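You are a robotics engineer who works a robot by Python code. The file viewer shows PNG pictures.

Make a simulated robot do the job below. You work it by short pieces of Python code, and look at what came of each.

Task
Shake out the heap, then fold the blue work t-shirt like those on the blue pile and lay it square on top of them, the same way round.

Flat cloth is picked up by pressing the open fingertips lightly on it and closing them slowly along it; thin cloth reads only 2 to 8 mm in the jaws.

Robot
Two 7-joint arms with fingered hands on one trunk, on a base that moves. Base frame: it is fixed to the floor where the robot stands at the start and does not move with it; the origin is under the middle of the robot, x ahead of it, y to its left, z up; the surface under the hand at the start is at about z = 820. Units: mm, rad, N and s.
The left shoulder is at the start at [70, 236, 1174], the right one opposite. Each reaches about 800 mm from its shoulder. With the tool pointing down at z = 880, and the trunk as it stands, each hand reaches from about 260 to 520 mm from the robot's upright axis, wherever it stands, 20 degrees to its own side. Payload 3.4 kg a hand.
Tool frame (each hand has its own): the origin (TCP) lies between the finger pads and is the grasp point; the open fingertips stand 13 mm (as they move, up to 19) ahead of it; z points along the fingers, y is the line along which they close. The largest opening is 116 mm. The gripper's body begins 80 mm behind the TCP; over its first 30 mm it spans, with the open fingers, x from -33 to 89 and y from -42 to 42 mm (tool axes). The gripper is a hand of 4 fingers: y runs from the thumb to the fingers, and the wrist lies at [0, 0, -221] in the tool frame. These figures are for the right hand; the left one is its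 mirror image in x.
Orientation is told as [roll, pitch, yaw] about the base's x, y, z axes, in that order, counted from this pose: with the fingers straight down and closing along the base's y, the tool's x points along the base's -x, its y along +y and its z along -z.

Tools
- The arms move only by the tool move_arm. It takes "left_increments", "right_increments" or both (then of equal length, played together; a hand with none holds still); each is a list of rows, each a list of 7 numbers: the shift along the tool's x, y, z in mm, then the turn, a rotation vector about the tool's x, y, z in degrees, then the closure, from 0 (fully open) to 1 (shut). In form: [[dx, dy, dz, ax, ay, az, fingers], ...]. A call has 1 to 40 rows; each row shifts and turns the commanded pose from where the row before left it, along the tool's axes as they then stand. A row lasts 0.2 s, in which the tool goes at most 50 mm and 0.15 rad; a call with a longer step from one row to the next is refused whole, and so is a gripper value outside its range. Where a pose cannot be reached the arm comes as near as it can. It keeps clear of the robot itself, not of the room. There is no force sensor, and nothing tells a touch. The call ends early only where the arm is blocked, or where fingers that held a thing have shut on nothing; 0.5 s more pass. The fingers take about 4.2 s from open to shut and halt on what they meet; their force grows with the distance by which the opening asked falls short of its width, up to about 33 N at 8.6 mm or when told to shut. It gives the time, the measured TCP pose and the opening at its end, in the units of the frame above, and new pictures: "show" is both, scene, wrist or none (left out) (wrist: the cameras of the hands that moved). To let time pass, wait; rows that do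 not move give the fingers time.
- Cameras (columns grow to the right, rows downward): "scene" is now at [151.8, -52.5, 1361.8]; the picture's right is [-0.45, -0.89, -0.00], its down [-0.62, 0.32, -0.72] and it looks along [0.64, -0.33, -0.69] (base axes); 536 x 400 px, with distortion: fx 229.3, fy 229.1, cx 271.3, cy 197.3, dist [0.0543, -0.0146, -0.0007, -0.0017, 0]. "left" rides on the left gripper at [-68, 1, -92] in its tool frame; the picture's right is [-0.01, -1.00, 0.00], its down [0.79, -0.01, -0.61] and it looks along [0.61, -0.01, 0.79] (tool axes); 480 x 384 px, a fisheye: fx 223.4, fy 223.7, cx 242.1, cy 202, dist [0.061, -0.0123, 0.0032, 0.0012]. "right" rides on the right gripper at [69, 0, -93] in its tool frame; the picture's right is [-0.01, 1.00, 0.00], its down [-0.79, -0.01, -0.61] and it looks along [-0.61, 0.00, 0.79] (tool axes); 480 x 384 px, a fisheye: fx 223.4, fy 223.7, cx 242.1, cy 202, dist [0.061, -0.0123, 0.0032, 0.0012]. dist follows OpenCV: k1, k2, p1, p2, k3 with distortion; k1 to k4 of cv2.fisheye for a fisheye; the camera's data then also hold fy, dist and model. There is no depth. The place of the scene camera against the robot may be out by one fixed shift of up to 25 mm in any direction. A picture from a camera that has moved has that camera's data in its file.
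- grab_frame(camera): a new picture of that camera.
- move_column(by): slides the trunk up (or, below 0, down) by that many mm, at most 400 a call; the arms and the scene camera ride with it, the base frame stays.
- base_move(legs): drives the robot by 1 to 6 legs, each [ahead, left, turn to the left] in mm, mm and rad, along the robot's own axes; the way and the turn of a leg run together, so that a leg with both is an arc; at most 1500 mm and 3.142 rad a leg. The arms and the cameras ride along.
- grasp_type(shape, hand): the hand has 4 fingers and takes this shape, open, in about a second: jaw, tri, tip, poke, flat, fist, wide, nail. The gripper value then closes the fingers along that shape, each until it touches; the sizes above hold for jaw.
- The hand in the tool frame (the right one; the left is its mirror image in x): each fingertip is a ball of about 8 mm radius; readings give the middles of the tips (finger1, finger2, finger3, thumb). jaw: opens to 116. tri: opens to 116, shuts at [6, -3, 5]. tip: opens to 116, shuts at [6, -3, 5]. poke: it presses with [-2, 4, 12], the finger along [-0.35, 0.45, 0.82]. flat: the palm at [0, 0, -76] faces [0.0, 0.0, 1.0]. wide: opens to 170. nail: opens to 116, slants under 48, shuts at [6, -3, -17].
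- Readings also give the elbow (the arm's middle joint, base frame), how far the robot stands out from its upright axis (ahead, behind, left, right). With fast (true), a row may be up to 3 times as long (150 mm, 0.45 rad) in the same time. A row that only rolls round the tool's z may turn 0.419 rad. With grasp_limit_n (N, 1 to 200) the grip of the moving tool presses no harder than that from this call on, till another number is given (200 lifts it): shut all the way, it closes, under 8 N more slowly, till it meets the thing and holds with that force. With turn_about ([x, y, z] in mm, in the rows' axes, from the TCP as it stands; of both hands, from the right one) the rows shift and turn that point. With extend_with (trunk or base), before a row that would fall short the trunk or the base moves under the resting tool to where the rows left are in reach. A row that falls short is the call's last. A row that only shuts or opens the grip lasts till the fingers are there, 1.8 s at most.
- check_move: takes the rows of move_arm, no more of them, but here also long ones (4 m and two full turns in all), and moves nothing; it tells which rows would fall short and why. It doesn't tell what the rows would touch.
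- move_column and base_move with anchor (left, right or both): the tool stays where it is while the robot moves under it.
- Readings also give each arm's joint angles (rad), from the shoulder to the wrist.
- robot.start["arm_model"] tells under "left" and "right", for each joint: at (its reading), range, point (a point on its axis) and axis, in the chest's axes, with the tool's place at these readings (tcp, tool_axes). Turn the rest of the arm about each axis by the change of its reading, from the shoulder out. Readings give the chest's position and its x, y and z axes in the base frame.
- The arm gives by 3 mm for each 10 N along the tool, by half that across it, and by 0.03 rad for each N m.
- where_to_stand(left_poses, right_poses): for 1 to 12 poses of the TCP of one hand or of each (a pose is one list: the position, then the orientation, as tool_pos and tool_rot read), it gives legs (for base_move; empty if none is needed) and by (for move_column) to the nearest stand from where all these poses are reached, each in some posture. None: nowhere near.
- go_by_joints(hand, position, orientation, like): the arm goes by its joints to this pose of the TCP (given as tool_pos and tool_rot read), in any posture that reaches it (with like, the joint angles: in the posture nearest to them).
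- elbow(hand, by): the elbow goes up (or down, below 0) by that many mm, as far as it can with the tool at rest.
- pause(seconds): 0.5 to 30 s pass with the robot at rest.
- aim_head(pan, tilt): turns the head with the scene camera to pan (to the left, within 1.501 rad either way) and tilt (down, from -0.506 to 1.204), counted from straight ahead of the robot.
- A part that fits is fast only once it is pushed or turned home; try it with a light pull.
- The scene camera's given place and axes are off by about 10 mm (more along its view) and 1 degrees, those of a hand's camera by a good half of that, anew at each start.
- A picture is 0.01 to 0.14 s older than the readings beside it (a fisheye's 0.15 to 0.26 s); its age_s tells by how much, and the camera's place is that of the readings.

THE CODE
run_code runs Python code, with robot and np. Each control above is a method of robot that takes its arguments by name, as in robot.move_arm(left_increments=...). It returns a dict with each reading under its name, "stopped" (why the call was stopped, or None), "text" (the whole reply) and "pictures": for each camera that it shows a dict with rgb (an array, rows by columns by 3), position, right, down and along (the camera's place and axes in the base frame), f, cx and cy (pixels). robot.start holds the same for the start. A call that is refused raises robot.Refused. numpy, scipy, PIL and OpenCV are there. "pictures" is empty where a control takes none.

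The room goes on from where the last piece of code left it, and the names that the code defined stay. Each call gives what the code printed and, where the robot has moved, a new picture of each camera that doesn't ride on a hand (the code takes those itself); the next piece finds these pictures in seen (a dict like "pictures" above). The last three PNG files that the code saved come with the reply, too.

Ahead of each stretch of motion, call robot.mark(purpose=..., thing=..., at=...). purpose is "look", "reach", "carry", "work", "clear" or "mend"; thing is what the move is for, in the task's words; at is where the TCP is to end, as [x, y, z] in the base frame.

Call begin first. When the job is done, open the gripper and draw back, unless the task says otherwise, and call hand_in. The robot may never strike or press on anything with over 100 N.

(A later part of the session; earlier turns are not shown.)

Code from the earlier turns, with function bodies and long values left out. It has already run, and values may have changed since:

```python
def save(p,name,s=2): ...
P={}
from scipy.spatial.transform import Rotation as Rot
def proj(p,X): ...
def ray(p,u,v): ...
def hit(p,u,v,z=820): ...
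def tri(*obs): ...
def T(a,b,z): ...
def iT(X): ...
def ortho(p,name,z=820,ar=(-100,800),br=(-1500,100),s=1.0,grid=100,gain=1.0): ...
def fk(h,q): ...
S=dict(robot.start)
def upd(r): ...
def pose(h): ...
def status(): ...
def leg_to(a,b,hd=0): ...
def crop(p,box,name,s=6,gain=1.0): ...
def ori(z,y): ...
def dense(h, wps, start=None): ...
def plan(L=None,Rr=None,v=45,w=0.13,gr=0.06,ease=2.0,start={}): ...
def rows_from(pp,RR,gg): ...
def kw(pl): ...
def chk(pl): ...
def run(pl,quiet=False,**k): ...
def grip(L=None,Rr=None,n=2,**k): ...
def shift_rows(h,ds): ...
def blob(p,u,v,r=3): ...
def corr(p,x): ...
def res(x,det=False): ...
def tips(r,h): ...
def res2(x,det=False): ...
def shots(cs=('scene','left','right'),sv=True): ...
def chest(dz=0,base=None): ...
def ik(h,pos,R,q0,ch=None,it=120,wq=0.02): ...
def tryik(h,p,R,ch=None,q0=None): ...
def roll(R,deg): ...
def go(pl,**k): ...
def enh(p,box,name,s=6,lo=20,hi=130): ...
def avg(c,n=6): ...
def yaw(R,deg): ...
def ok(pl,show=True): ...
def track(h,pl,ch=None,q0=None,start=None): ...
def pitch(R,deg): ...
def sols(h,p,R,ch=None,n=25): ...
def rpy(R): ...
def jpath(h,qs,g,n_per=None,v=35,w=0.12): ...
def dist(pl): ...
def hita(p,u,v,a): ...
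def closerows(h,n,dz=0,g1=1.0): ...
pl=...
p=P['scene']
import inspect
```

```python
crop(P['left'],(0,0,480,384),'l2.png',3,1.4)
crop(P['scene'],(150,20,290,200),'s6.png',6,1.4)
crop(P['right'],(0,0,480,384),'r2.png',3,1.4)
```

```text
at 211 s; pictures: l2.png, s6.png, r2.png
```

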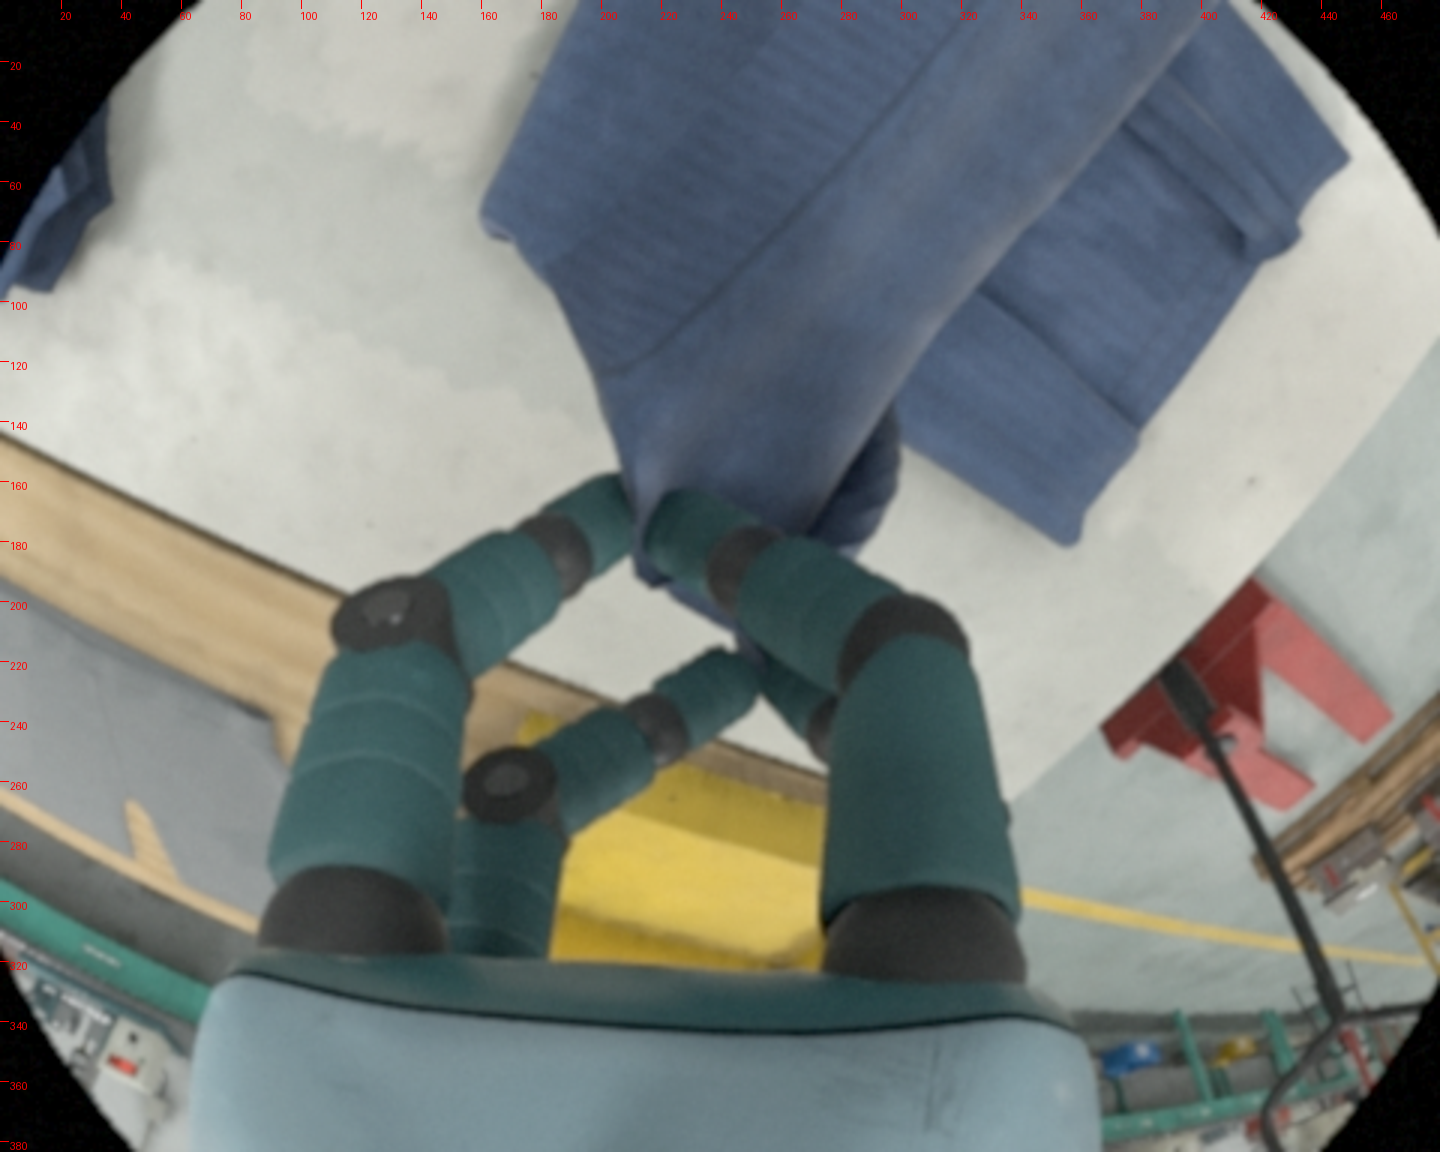

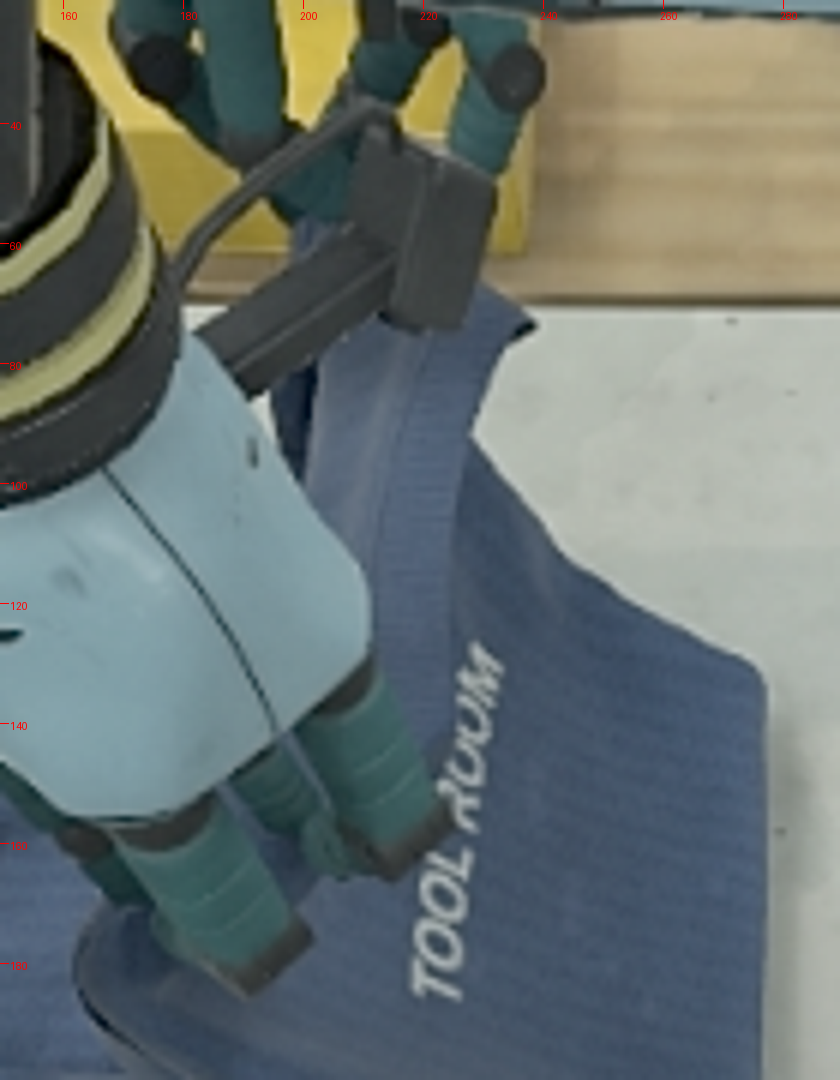

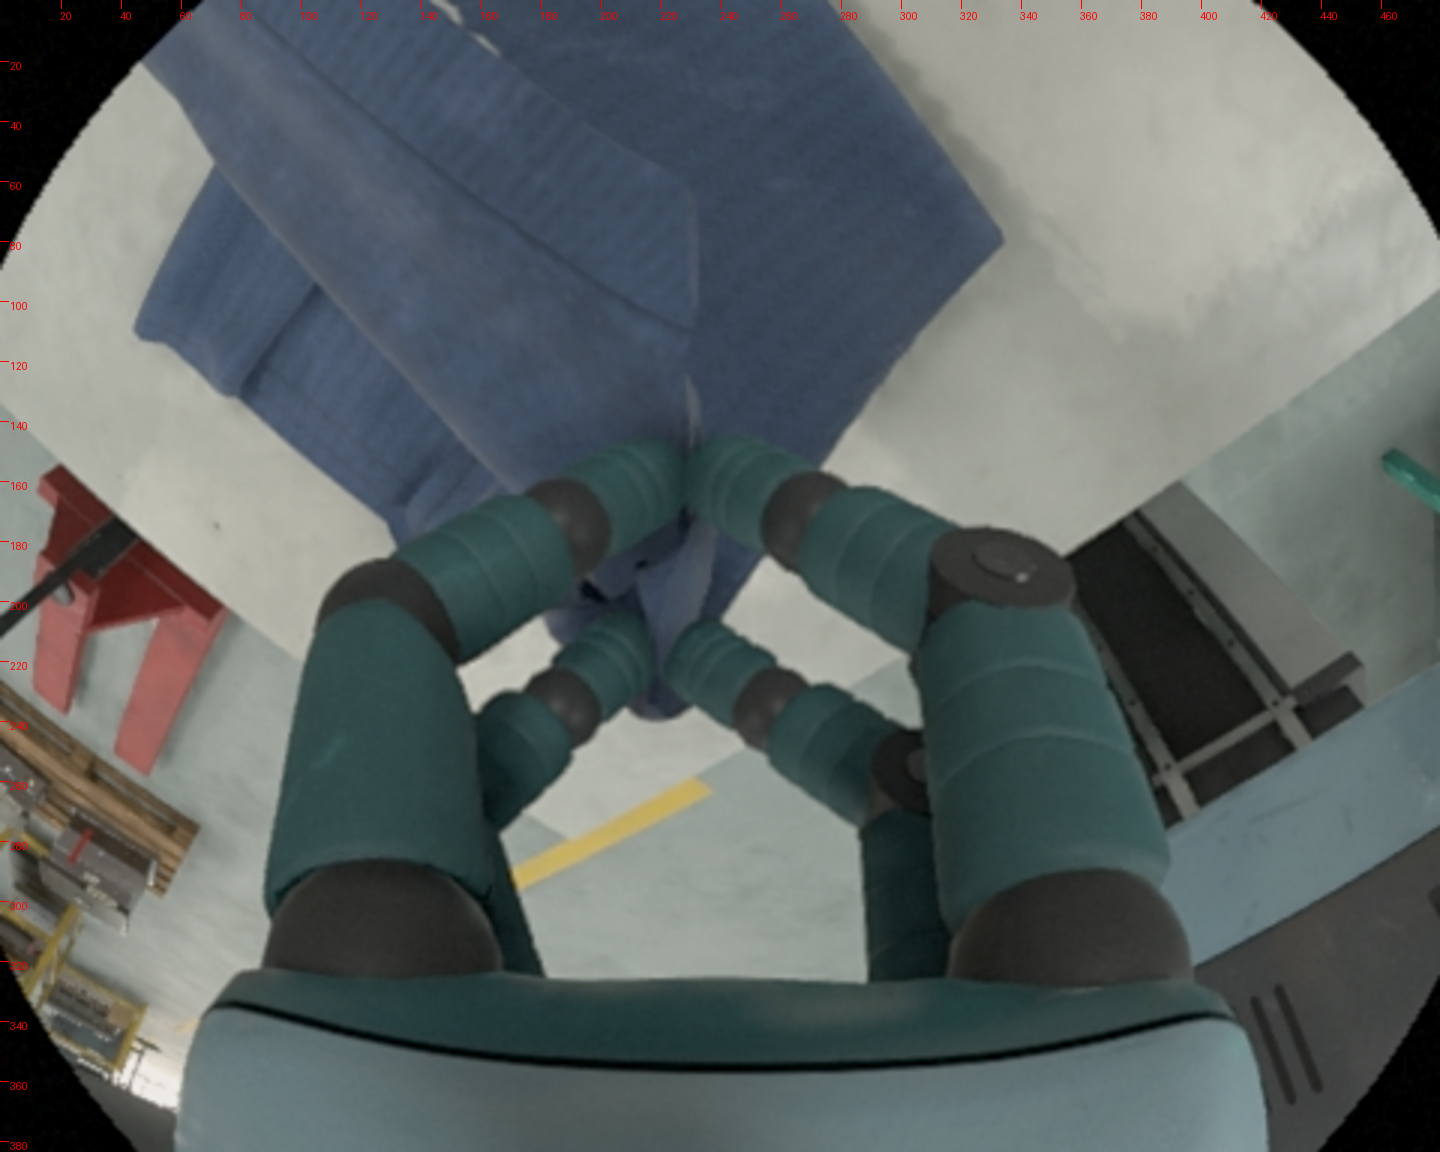

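```python
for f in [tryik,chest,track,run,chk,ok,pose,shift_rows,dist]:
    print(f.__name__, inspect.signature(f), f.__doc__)
am=robot.start['arm_model']
for h in ['left','right']:
    js=am[h]['joints'] if 'joints' in am[h] else am[h]
    try:
        print(h,[np.round(j['range'],2).tolist() for j in js])
    except Exception as e: print(h, type(am[h]), list(am[h].keys()))
pL,RL=pose('left'); pR,RR=pose('right')
print(pL,np.round(RL,2)); print(pR,np.round(RR,2))
print(np.round(ori((0,0,-1),(0.46,-0.89,0)),2))
print(np.round(roll(ori((0,0,-1),(0,-1,0)),30),2)); print(np.round(yaw(ori((0,0,-1),(0,-1,0)),30),2)); print(np.round(pitch(ori((0,0,-1),(0,-1,0)),30),2))
print([k for k in S.keys()])
```

```text
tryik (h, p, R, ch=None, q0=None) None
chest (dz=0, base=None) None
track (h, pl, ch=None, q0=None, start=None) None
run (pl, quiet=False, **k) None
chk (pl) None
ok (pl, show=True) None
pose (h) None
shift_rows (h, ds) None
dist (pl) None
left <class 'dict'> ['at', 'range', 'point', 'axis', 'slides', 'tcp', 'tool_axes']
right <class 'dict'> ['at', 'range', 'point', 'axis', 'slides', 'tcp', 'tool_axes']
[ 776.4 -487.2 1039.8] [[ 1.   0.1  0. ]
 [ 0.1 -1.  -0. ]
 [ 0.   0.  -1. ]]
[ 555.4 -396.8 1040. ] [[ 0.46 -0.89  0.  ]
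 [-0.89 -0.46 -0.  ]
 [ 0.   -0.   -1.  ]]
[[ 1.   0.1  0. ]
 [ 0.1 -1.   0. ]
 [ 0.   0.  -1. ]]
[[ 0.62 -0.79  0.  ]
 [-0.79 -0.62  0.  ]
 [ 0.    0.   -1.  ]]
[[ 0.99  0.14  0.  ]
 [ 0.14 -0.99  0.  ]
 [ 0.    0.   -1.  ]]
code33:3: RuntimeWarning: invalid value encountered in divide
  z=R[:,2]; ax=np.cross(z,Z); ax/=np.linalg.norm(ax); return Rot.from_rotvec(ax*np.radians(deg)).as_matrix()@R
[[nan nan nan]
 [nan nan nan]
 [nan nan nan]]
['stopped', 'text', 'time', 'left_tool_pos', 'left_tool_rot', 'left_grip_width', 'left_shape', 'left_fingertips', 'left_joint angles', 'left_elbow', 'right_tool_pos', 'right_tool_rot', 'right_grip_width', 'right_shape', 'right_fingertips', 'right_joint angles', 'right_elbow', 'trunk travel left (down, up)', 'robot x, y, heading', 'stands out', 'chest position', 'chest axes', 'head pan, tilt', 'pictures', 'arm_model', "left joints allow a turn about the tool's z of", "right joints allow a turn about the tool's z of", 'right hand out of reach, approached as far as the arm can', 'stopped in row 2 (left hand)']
at 211 s; pictures: none, as the robot has not moved
```

```python
for h in ['left','right']:
    print(h,np.round(am[h]['range'],2).tolist())
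def tool(psi,th,ph=0):
    # psi: angle of tool y in table frame (deg, from +a toward +b) before tilt; th: tilt with the wrist to the left (+b); ph: tilt with the wrist toward the robot (-a)
    y=np.array([np.cos(np.radians(psi)),np.sin(np.radians(psi)),0]); z=np.array([0,0,-1.])
    Q=Rot.from_rotvec([0,-np.radians(ph),0]).as_matrix()@Rot.from_rotvec([-np.radians(th),0,0]).as_matrix()
    return ori(Q@z,Q@y)
R=tool(-90,30); print(np.round(iT(R[:,2]+T(0,0,0)),2))
R=tool(-90,0,30); print(np.round(iT(R[:,2]+T(0,0,0)),2))
qL=np.array(S['left_joint angles']); qR=np.array(S['right_joint angles'])
print(tryik('left',(488,-389,1040),tool(-62.7,0),chest(),qL))
print(tryik('right',(249,-387,1040),tool(-130.5,0),chest(),qR))
print(S["left joints allow a turn about the tool's z of"],S["right joints allow a turn about the tool's z of"])
print(S['text'])
```

```text
left [[-1.15, 2.97], [-0.4, 2.57], [-2.57, 2.57], [0.03, 2.51], [-2.86, 2.86], [-2.01, 2.01], [-3.0, 3.0]]
right [[-1.15, 2.97], [-0.4, 2.57], [-2.57, 2.57], [0.03, 2.51], [-2.86, 2.86], [-2.01, 2.01], [-3.0, 3.0]]
[-0.   -0.5  -0.87]
[ 0.5  -0.   -0.87]
left (488, -389, 1040) q [ 1.79  0.35 -1.63  1.18  1.75 -1.66 -0.25] err 0 0.0 el [ 266. -183. 1228.]
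[ 1.7880016   0.34703682 -1.6307745   1.18264423  1.75150222 -1.66272035 -0.25251364]
right (249, -387, 1040) q [ 2.02 -0.01 -1.65  1.71 -1.14  1.44  0.8 ] err 0 0.0 el [ 250. -690. 1290.]
[ 2.01693265 -0.0061238  -1.64921683  1.70605749 -1.13734749  1.43662593  0.79701822]
[2.618, -3.142] [2.094, -3.84]
time: 0.0
left_tool_pos: [504.9, -10.0, 1133.5]
left_tool_rot: [0.002, 0.002, 0.0]
left_grip_width: 115.9
left_shape: jaw
left_fingertips: [[-18.2, 65.4, 4.7], [18.6, 65.7, 3.5], [19.0, -65.2, 4.8], [-18.9, -66.3, 5.4]]
left_joint angles: [2.058, 0.063, -1.721, 1.044, -1.093, 1.717, -0.592]
left_elbow: [315.0, 225.0, 1299.0]
right_tool_pos: [289.4, -376.3, 1076.7]
right_tool_rot: [0.0, 0.002, 0.0]
right_grip_width: 115.9
right_shape: jaw
right_fingertips: [[18.4, 65.9, 4.8], [-19.0, 65.5, 4.7], [-19.2, -65.8, 5.1], [20.0, -66.5, 5.0]]
right_joint angles: [0.763, 2.098, -0.459, 2.311, -1.049, 1.578, 2.002]
right_elbow: [1.0, -479.0, 1283.0]
trunk travel left (down, up): [-680.0, 260.0]
robot x, y, heading: [-0.8, -1.5, -0.0]
stands out: [600.0, 260.0, 290.0, 560.0]
chest position: [2.4, -1.7, 1173.7]
chest axes: [[1.0, 0.0, -0.002], [0.0, 1.0, 0.0015], [0.002, -0.0015, 1.0]]
head pan, tilt: [-0.471, 0.764]
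at 211 s; pictures: none, as the robot has not moved
```

```python
ch0=chest()
print('-- here, tilt and yaw')
for th,psL,psR,b,z in [(30,-62.7,-130.5,-370,1035),(45,-90,-90,-350,1025),(35,-117,-55,-340,1015)]:
    tryik('left',(485,b,z),tool(psL,th),ch0,qL); tryik('right',(247,b,z),tool(psR,th),ch0,qR)
for hd in [0,0.15]:
  ch=chest(base=(-68,-340,hd,1174))
  print('-- final, hd',hd)
  for th in [0,15,30]:
    print('th',th)
    tryik('left',(478,-187,860),tool(-117,th),ch,qL); tryik('right',(242,-187,860),tool(-55,th),ch,qR)
```

```text
-- here, tilt and yaw
left (485, -370, 1035) q [ 1.45  0.67 -1.21  1.37  1.82 -1.49 -0.39] err 0 0.0 el [ 236. -100. 1154.]
right (247, -370, 1035) q [ 1.9  -0.38 -1.67  1.11 -1.2   1.99  0.7 ] err 45 0.12 el [ 234. -592. 1250.]
left (485, -350, 1025) q [ 1.19  0.75 -0.94  1.37  1.89 -1.45 -1.03] err 0 0.0 el [ 212.  -80. 1107.]
right (247, -350, 1025) q [ 1.93 -0.38 -1.9   0.79 -1.1   1.99 -0.14] err 148 0.45 el [ 235. -594. 1250.]
left (485, -340, 1015) q [ 1.32  0.75 -1.11  1.38  1.84 -1.47 -1.45] err 0 0.0 el [ 219.  -80. 1131.]
right (247, -340, 1015) q [ 1.85 -0.38 -1.75  0.88 -1.22  1.99 -0.68] err 118 0.31 el [ 238. -593. 1237.]
-- final, hd 0
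th 0
left (478, -187, 860) q [ 1.35  0.51 -1.53  1.3   1.4  -1.46 -1.25] err 0 0.0 el [ 246.    7. 1120.]
right (242, -187, 860) q [ 1.45 -0.22 -1.76  1.47 -1.68  1.4  -0.46] err 0 0.0 el [ 257. -486. 1137.]
th 15
left (478, -187, 860) q [ 1.21  0.63 -1.34  1.33  1.5  -1.36 -1.4 ] err 0 0.0 el [ 224.   37. 1098.]
right (242, -187, 860) q [ 1.32 -0.38 -1.7   1.15 -1.76  1.72 -0.57] err 29 0.06 el [ 234. -446. 1111.]
th 30
left (478, -187, 860) q [ 1.05  0.69 -1.13  1.3   1.63 -1.29 -1.59] err 0 0.0 el [ 202.   52. 1071.]
right (242, -187, 860) q [ 1.16 -0.38 -1.64  0.84 -1.96  1.99 -0.68] err 132 0.26 el [ 222. -446. 1077.]
-- final, hd 0.15
th 0
left (478, -187, 860) q [ 1.36  0.22 -1.52  1.03  1.39 -1.47 -1.38] err 0 0.0 el [ 223.  -24. 1117.]
right (242, -187, 860) q [ 1.49 -0.05 -1.79  1.63 -1.66  1.36 -0.34] err 0 0.0 el [ 295. -480. 1147.]
th 15
left (478, -187, 860) q [ 1.26  0.34 -1.36  1.07  1.49 -1.38 -1.51] err 0 0.0 el [ 207.    8. 1098.]
right (242, -187, 860) q [ 1.5  -0.27 -1.83  1.33 -1.53  1.58 -0.42] err 0 0.0 el [ 271. -424. 1148.]
th 30
left (478, -187, 860) q [ 1.13  0.4  -1.18  1.04  1.61 -1.34 -1.69] err 0 0.0 el [ 190.   23. 1073.]
right (242, -187, 860) q [ 1.26 -0.38 -1.7   0.95 -1.78  1.95 -0.56] err 49 0.1 el [ 243. -400. 1097.]
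at 211 s; pictures: none, as the robot has not moved
```

```python
pl_,pr_,ps_=P['left'],P['right'],P['scene']
print('hem far L',hit(pl_,357,181,824))
print('hem near L',hit(pl_,449,52,824),'R',hit(pr_,45,109,824),'S',hit(ps_,113.5,236,824))
print('fold near R',hit(pr_,334,79,832),'S',hit(ps_,276.5,236,832))
print('fold far L',hit(pl_,160.5,71,835),'S',hit(ps_,277,133,835))
try:
    print(tri((pr_,334,79),(ps_,276.5,236))); print(tri((pl_,160.5,71),(ps_,277,133)))
except Exception as e: print(e)
print('far edge L',hit(pl_,301,149,824), 'near edge R', hit(pr_,273,156,826))
ch=chest(base=(-68,-340,0,1174))
for th,psL,psR,b,z in [(30,-70,-115,-375,1035),(40,-90,-90,-355,1028),(35,-117,-55,-330,1015),(22,-117,-55,-260,970),(12,-117,-55,-210,910),(8,-117,-55,-187,865)]:
    tryik('left',(480,b,z),tool(psL,th),ch,qL); tryik('right',(242,b,z),tool(psR,th),ch,qR)
```

```text
hem far L [ 865.13340672 -268.65321579  824.        ]
hem near L [ 606.83841219 -174.07396632  824.        ] R [ 869.18613812 -272.0493193   824.        ] S [ 600.72611261 -170.51359589  824.        ]
fold near R [ 469.94297606 -494.80104944  832.        ] S [ 469.66525862 -487.13470459  832.        ]
fold far L [ 722.82301874 -592.18032274  835.        ] S [ 720.06418223 -591.82358205  835.        ]
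(array([ 469.85785083, -491.08808455,  830.96222641]), [3.8, 3.8])
(array([ 723.19804131, -593.3821008 ,  830.93662015]), [0.2, 0.2])
far edge L [ 821.0256759  -386.46349209  824.        ] near edge R [ 480.39101946 -352.97406869  826.        ]
left (480, -375, 1035) q [ 1.47  0.27 -1.24  1.19  1.69 -1.41 -0.33] err 0 0.0 el [ 270.  -55. 1157.]
right (242, -375, 1035) q [ 2.22  0.01 -1.89  1.84 -0.96  1.69  0.45] err 0 0.0 el [ 223. -550. 1333.]
left (480, -355, 1028) q [ 1.31  0.4  -1.09  1.31  1.71 -1.34 -0.75] err 0 0.0 el [ 257.  -20. 1120.]
right (242, -355, 1028) q [ 2.19 -0.21 -1.94  1.64 -0.93  1.8   0.  ] err 0 0.0 el [ 219. -492. 1318.]
left (480, -330, 1015) q [ 1.35  0.44 -1.16  1.32  1.71 -1.38 -1.23] err 0 0.0 el [ 254.  -10. 1128.]
right (242, -330, 1015) q [ 2.13 -0.22 -1.91  1.6  -0.97  1.76 -0.59] err 0 0.0 el [ 226. -487. 1305.]
left (480, -260, 970) q [ 1.4   0.54 -1.32  1.35  1.66 -1.43 -1.26] err 0 0.0 el [ 246.   15. 1140.]
right (242, -260, 970) q [ 1.92 -0.28 -1.82  1.48 -1.16  1.65 -0.52] err 0 0.0 el [ 242. -471. 1255.]
left (480, -210, 910) q [ 1.37  0.58 -1.41  1.35  1.55 -1.44 -1.3 ] err 0 0.0 el [ 240.   24. 1129.]
right (242, -210, 910) q [ 1.65 -0.32 -1.78  1.4  -1.43  1.56 -0.49] err 0 0.0 el [ 250. -462. 1189.]
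left (480, -187, 865) q [ 1.29  0.58 -1.43  1.32  1.46 -1.41 -1.33] err 0 0.0 el [ 236.   24. 1111.]
right (242, -187, 865) q [ 1.46 -0.34 -1.77  1.32 -1.61  1.52 -0.5 ] err 0 0.0 el [ 246. -455. 1142.]
at 211 s; pictures: none, as the robot has not moved
```

```python
def H(p,u,v,z=824): return np.round(iT(hit(p,u,v,z)),0)
print('hem far L',H(pl_,357,181),'R',H(pr_,45,109))
print('hem near L',H(pl_,449,52),'S',H(ps_,113.5,236))
print('fold near R',H(pr_,334,79,831),'S',H(ps_,276.5,236,831))
print('fold far L',H(pl_,160.5,71,831),'S',H(ps_,277,133,831))
print('far edge L',H(pl_,301,149), 'near edge R', H(pr_,273,156,826))
```

```text
hem far L [ 489. -153.  824.] R [ 494. -154.  824.]
hem near L [ 214. -161.  824.] S [ 207. -160.  824.]
fold near R [ 206. -510.  831.] S [ 203. -503.  831.]
fold far L [ 478. -507.  831.] S [ 478. -507.  831.]
far edge L [ 492. -279.  824.] near edge R [ 163. -374.  826.]
at 211 s; pictures: none, as the robot has not moved
```

```python
robot.mark(purpose="work",thing="blue work t-shirt",at=T(474,-187,865).tolist())
r=robot.base_move(legs=[leg_to(-68,-340)],anchor='both'); upd(r); status()
```

```text
t 215.3 base [ -65. -343.] head -0.001 chest z 1173.8 stopped None
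left [ 487.6 -391.1 1039.8] z [ 0.  0. -1.] y [ 0.46 -0.89 -0.  ] w 0.7 q [ 1.64 -0.2  -1.28  0.65  1.38 -1.79 -0.24] el [ 265. -187. 1201.]
right [ 248.7 -388.9 1040.2] z [ 0.01  0.   -1.  ] y [-0.65 -0.76 -0.  ] w 11.9 q [ 1.66  0.52 -1.34  2.18 -1.35  1.74  0.83] el [ 253. -687. 1204.]
at 215 s; pictures: scene
```

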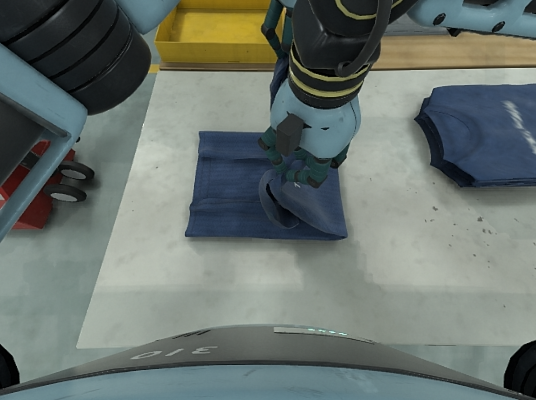

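```python
wp=[(28,-68,-120,-378,1036,486,247),(40,-88,-92,-357,1028,483,245),(36,-110,-62,-330,1015,480,243),(28,-117,-55,-290,992,478,242)]
pl=plan(L=[((aL,b,z),tool(pL_,th),1) for th,pL_,pR_,b,z,aL,aR in wp],Rr=[((aR,b,z),tool(pR_,th),1) for th,pL_,pR_,b,z,aL,aR in wp],v=30,w=0.12)
print([len(x) for x in (pl.values() if isinstance(pl,dict) else pl)])
go(pl)
shots(['scene','left','right'])
crop(P['left'],(0,0,480,384),'l2.png',2,1.4)
crop(P['right'],(0,0,480,384),'r2.png',2,1.4)
crop(P['scene'],(100,0,420,300),'s3.png',3,1.3)
```

```text
[17, 17]
t 221.6 base [ -65. -343.] head -0.001 chest z 1174.0 stopped None
left [ 477.3 -287.7  991.9] z [-0.   -0.47 -0.88] y [-0.45 -0.79  0.42] w 0.7 q [ 1.23  0.48 -1.01  1.41  1.53 -1.54 -1.22] el [ 247.    1. 1104.]
right [ 242.7 -288.8  991.6] z [ 0.   -0.47 -0.88] y [ 0.57 -0.72  0.39] w 10.4 q [ 1.96 -0.26 -1.8   1.53 -1.12  1.76 -0.5 ] el [ 244. -481. 1266.]
at 223 s; pictures: scene, l2.png, r2.png, s3.png
```

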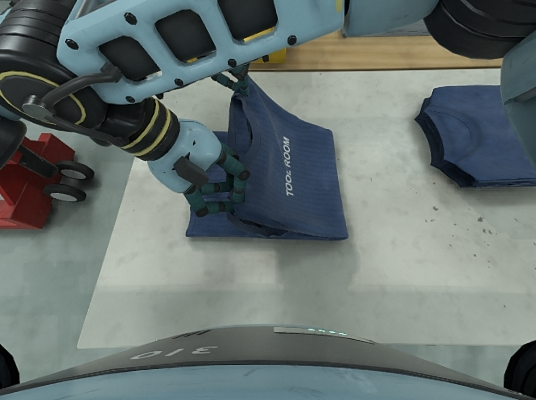

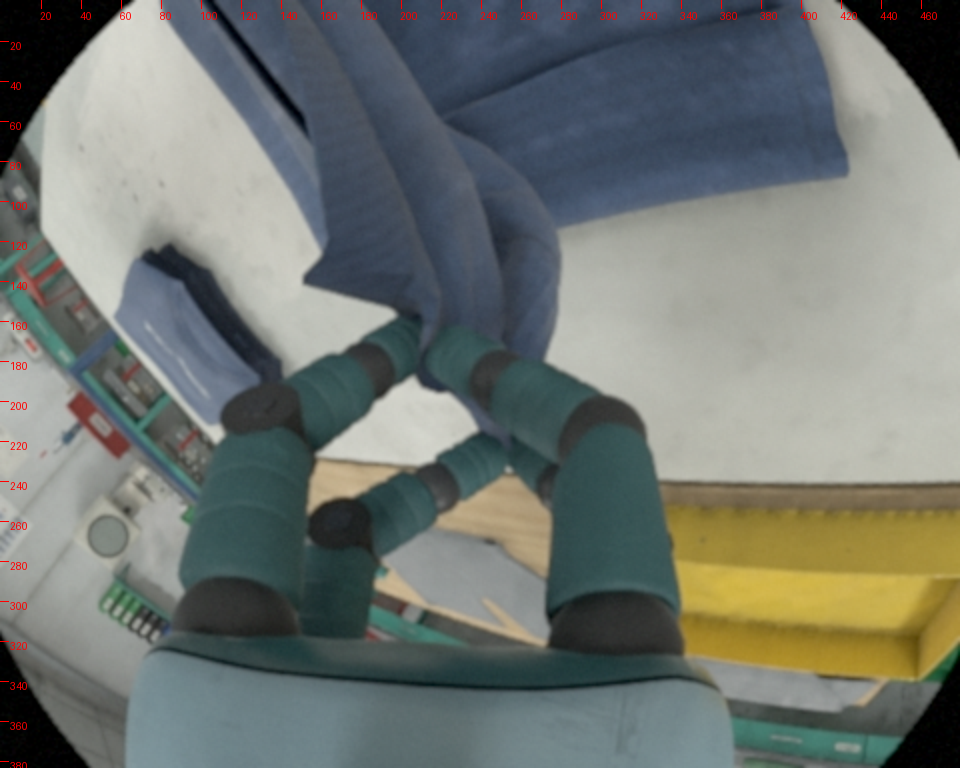

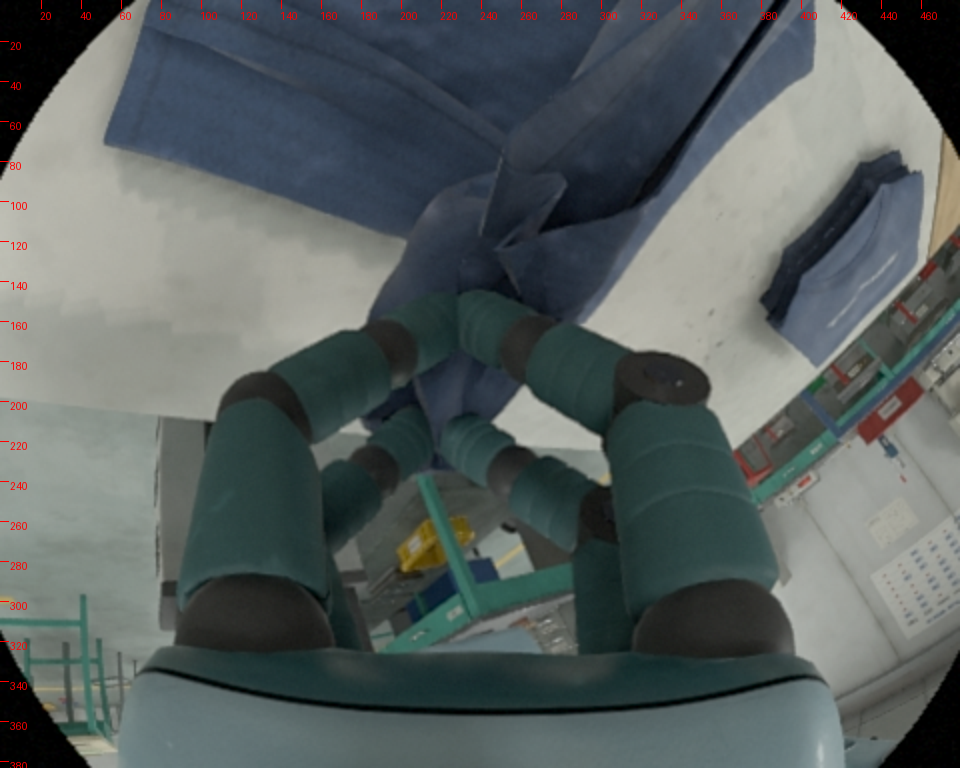

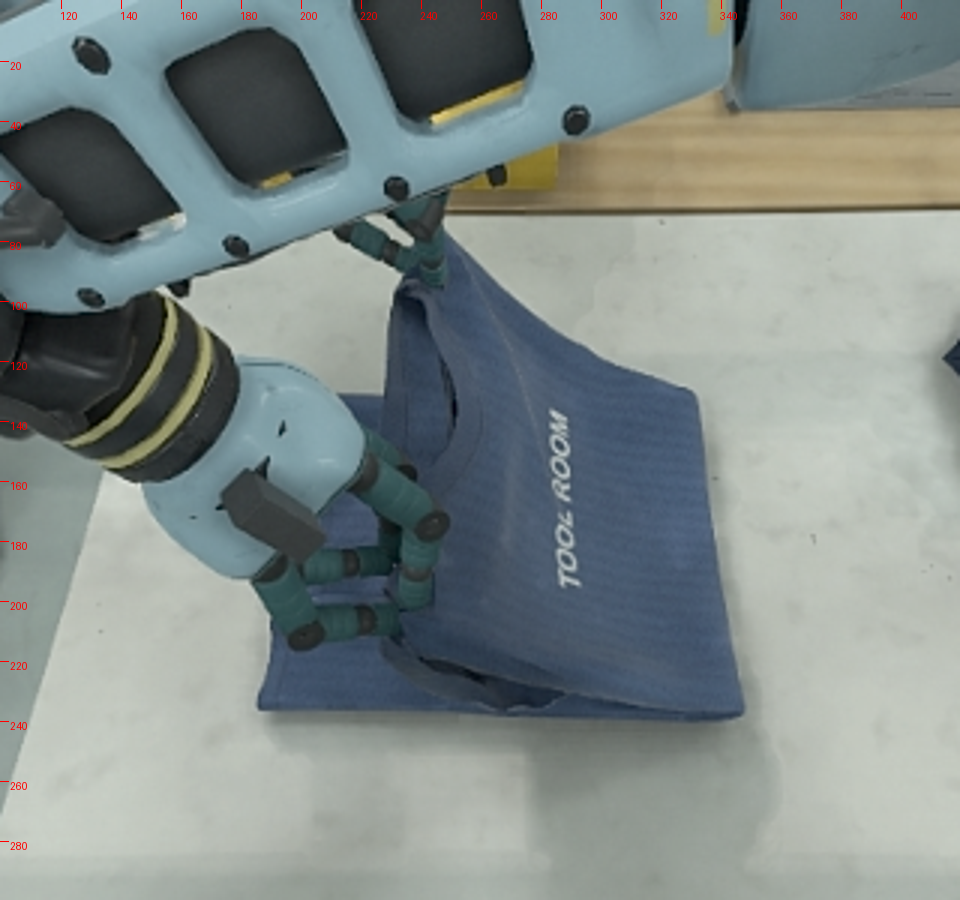

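```python
ps_=P['scene']
print('fold near',H(ps_,347.5,236.5,831),'far',H(ps_,331,130,831),'hem',H(ps_,186,236))
wp=[(20,-117,-55,-250,958,476,240),(12,-117,-55,-208,900,475,240)]
pl=plan(L=[((aL,b,z),tool(pL_,th+5),1) for th,pL_,pR_,b,z,aL,aR in wp],Rr=[((aR,b,z),tool(pR_,th),1) for th,pL_,pR_,b,z,aL,aR in wp],v=25,w=0.12)
go(pl)
shots(['scene','left','right'])
crop(P['left'],(0,0,480,384),'l2.png',2,1.4)
crop(P['right'],(0,0,480,384),'r2.png',2,1.4)
crop(P['scene'],(100,60,380,280),'s3.png',4,1.3)
```

```text
fold near [ 204. -505.  831.] far [ 489. -500.  831.] hem [ 207. -161.  824.]
t 228.9 base [ -65. -343.] head -0.001 chest z 1174.0 stopped None
left [ 475.3 -208.1  900.3] z [ 0.   -0.29 -0.96] y [-0.45 -0.85  0.26] w 0.7 q [ 1.14  0.62 -1.12  1.44  1.41 -1.5  -1.32] el [ 225.   33. 1085.]
right [ 239.5 -208.5  900.3] z [-0.   -0.2  -0.98] y [ 0.57 -0.8   0.17] w 10.4 q [ 1.77 -0.36 -1.89  1.41 -1.29  1.43 -0.49] el [ 246. -454. 1213.]
at 230 s; pictures: scene, l2.png, r2.png, s3.png
```

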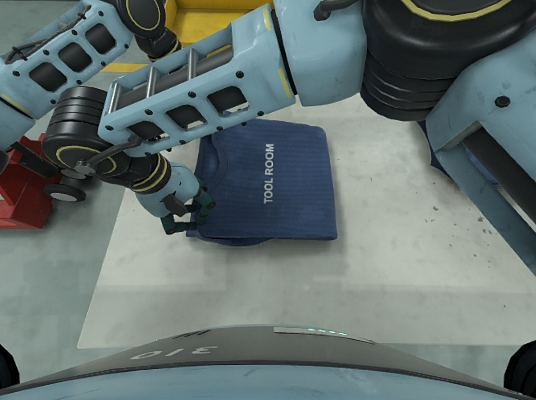

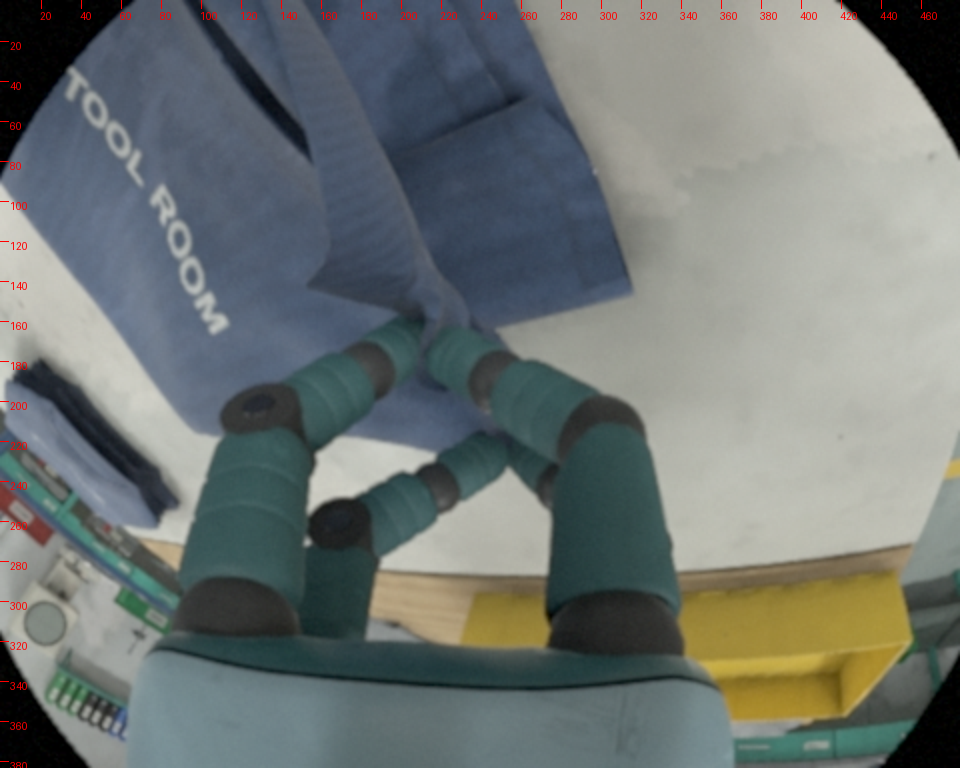

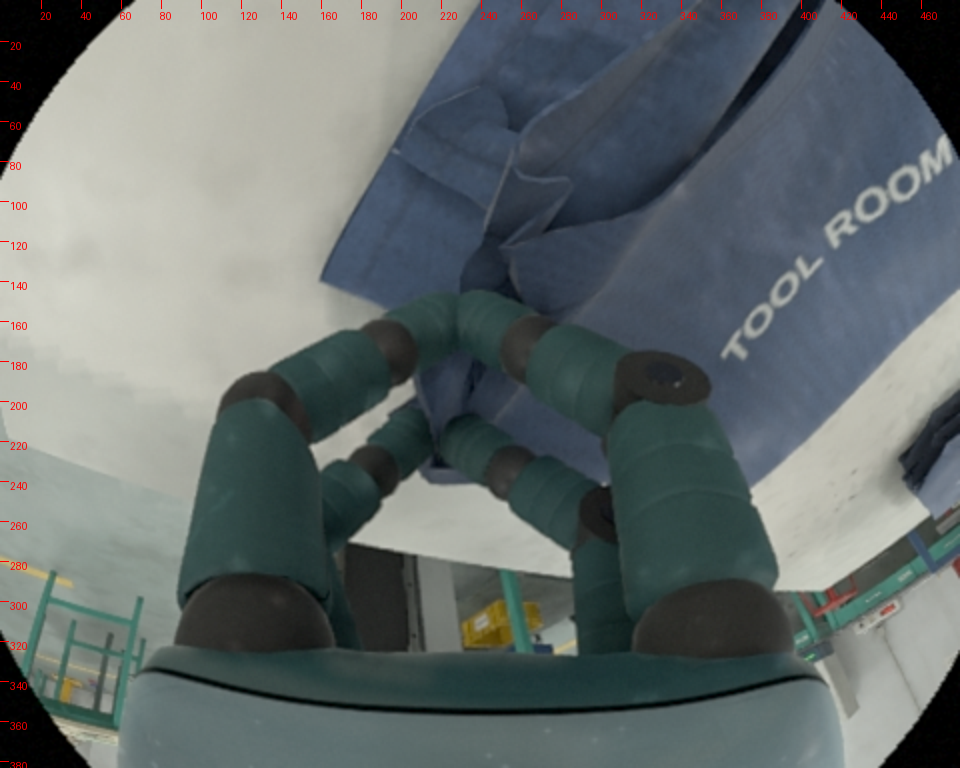

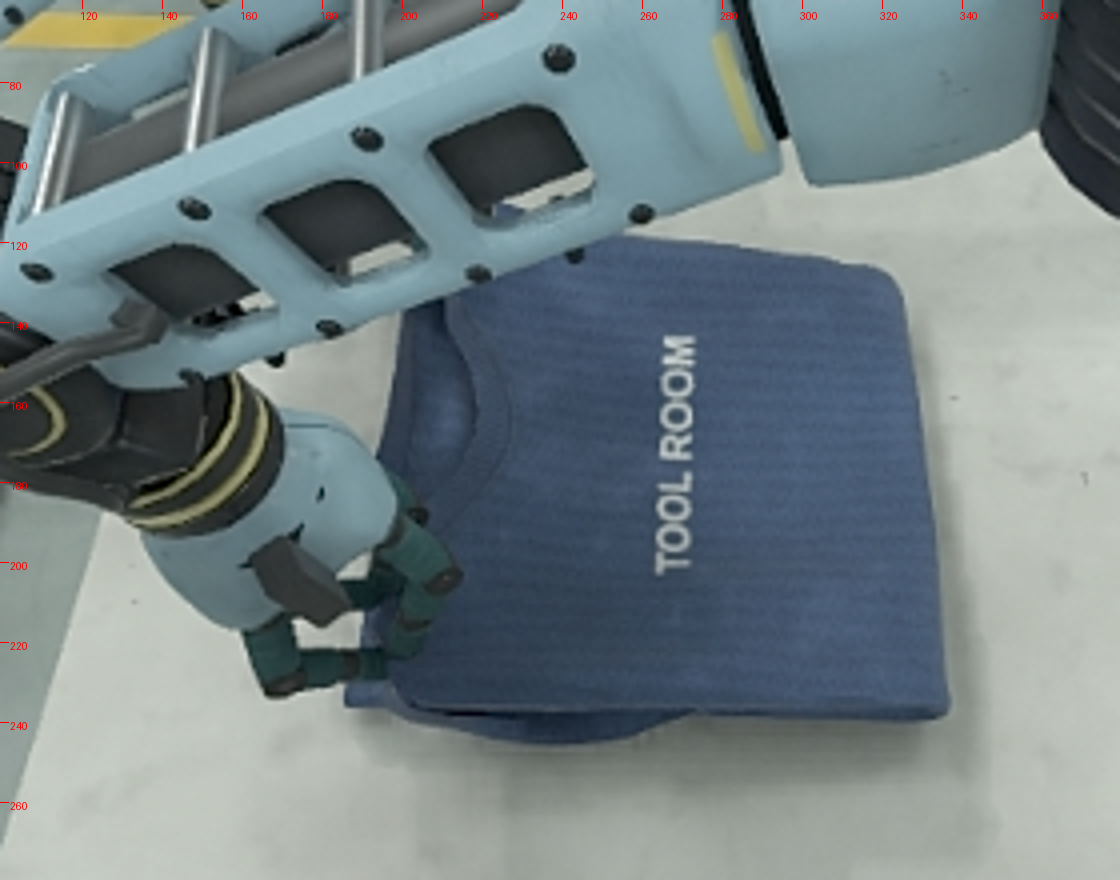

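```python
ps_=P['scene']
print('fold near',H(ps_,336.7,236.5,833),'far',H(ps_,325,134,835),'hem',H(ps_,186,236))
print('bulge',H(ps_,240,245,828), 'top near edge',H(ps_,240,237,850),H(ps_,280,237,840))
print('print', H(ps_,267.5,202,842),H(ps_,269,143,842))
print('front neck', H(ps_,219,163,860),H(ps_,227,163,858))
ortho(ps_,'o.png',z=835,ar=(120,600),br=(-560,-60),s=2,gain=1.3)
enh(P['right'],(140,0,420,260),'r3.png',4,20,130)
enh(P['left'],(60,0,340,260),'l3.png',4,30,150)
```

```text
fold near [ 204. -482.  833.] far [ 473. -482.  835.] hem [ 207. -161.  824.]
bulge [ 186. -278.  828.] top near edge [ 197. -280.  850.] [ 200. -361.  840.]
print [ 279. -335.  842.] [ 439. -337.  842.]
front neck [ 368. -223.  860.] [ 369. -241.  858.]
at 230 s; pictures: o.png, r3.png, l3.png
```

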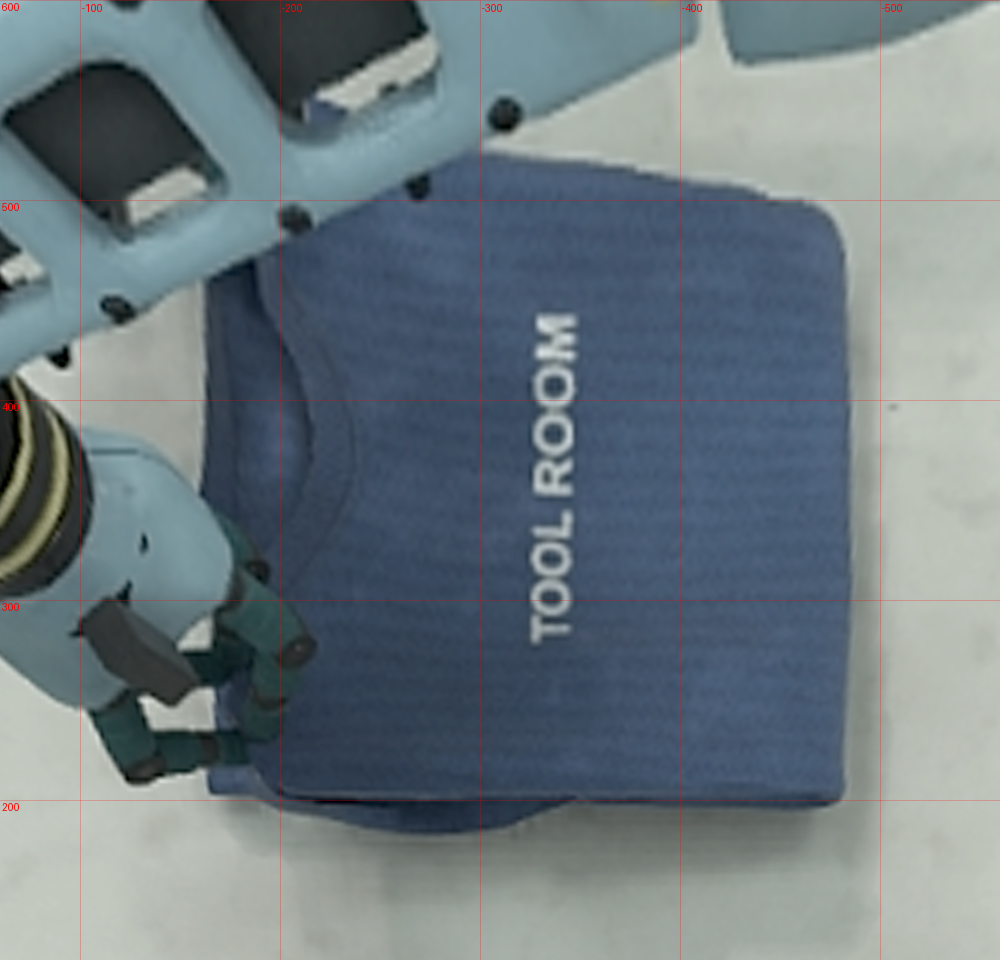

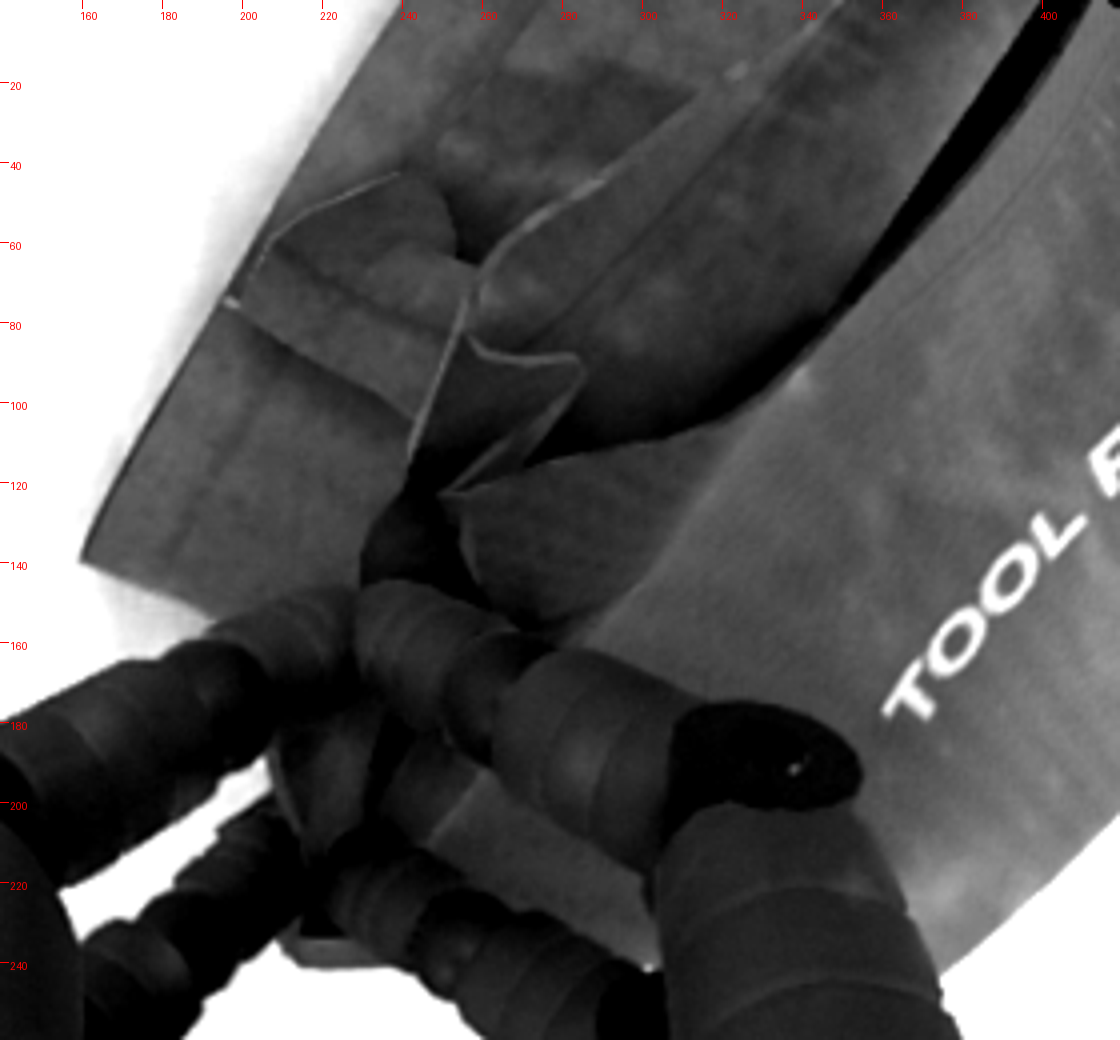

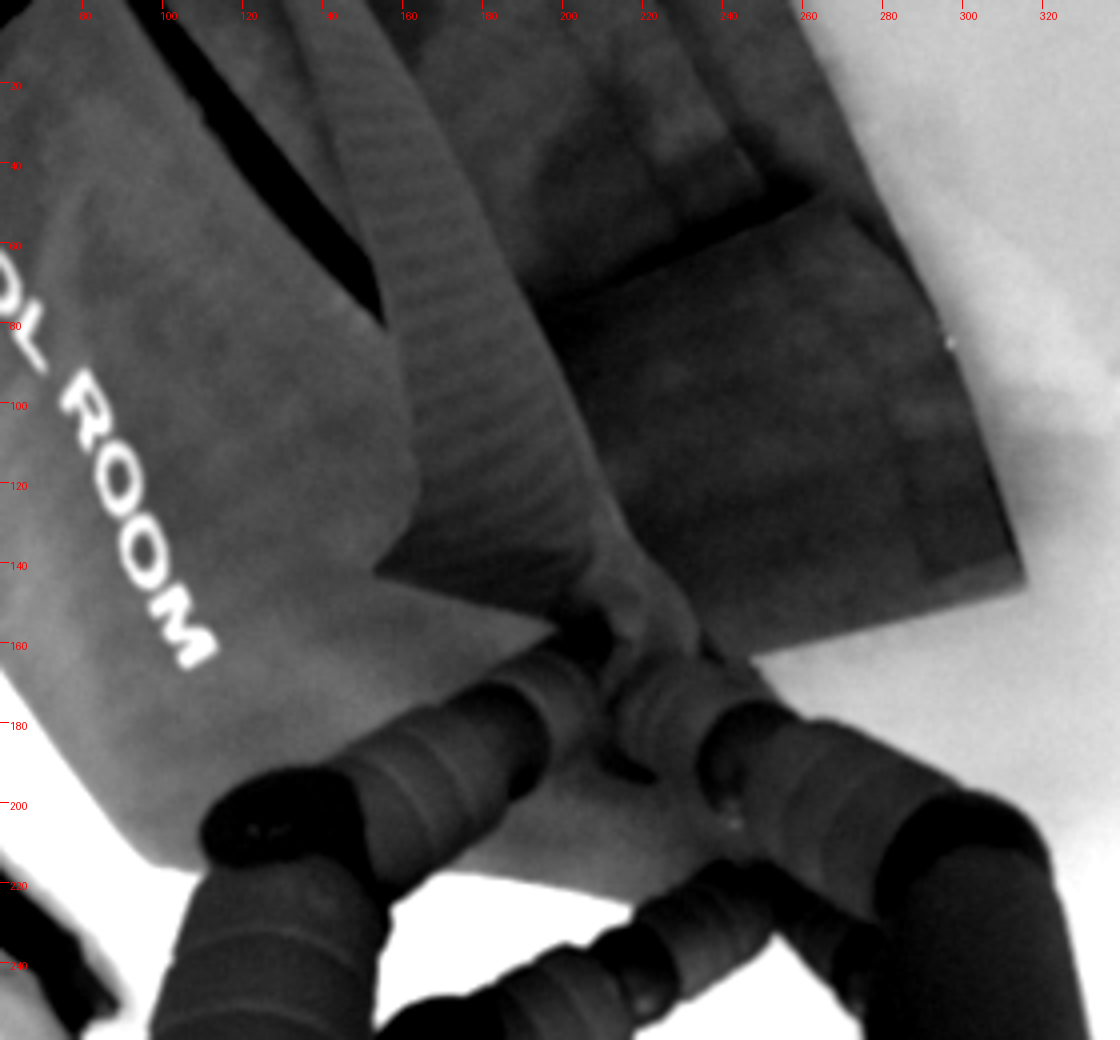

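```python
ortho(p,'op.png',z=864,ar=(280,680),br=(-1150,-690),s=2,gain=1.3)
pl2,pr2=P['left'],P['right']
print('far neck pt', tri((pl2,153,142),(ps_,210,131)) )
for z in (900,910,920,930): print(z,H(pl2,153,142,z),H(pr2,285,92,z),H(pr2,251,122,z))
```

```text
far neck pt (array([ 776.90445932, -295.24546131,  911.82070406]), [1.2, 1.2])
900 [ 420. -224.  900.] [ 299. -189.  900.] [ 281. -185.  900.]
910 [ 418. -213.  910.] [ 299. -184.  910.] [ 284. -181.  910.]
920 [ 416. -203.  920.] [ 300. -179.  920.] [ 286. -176.  920.]
930 [ 414. -193.  930.] [ 300. -174.  930.] [ 289. -172.  930.]
at 230 s; pictures: op.png
```

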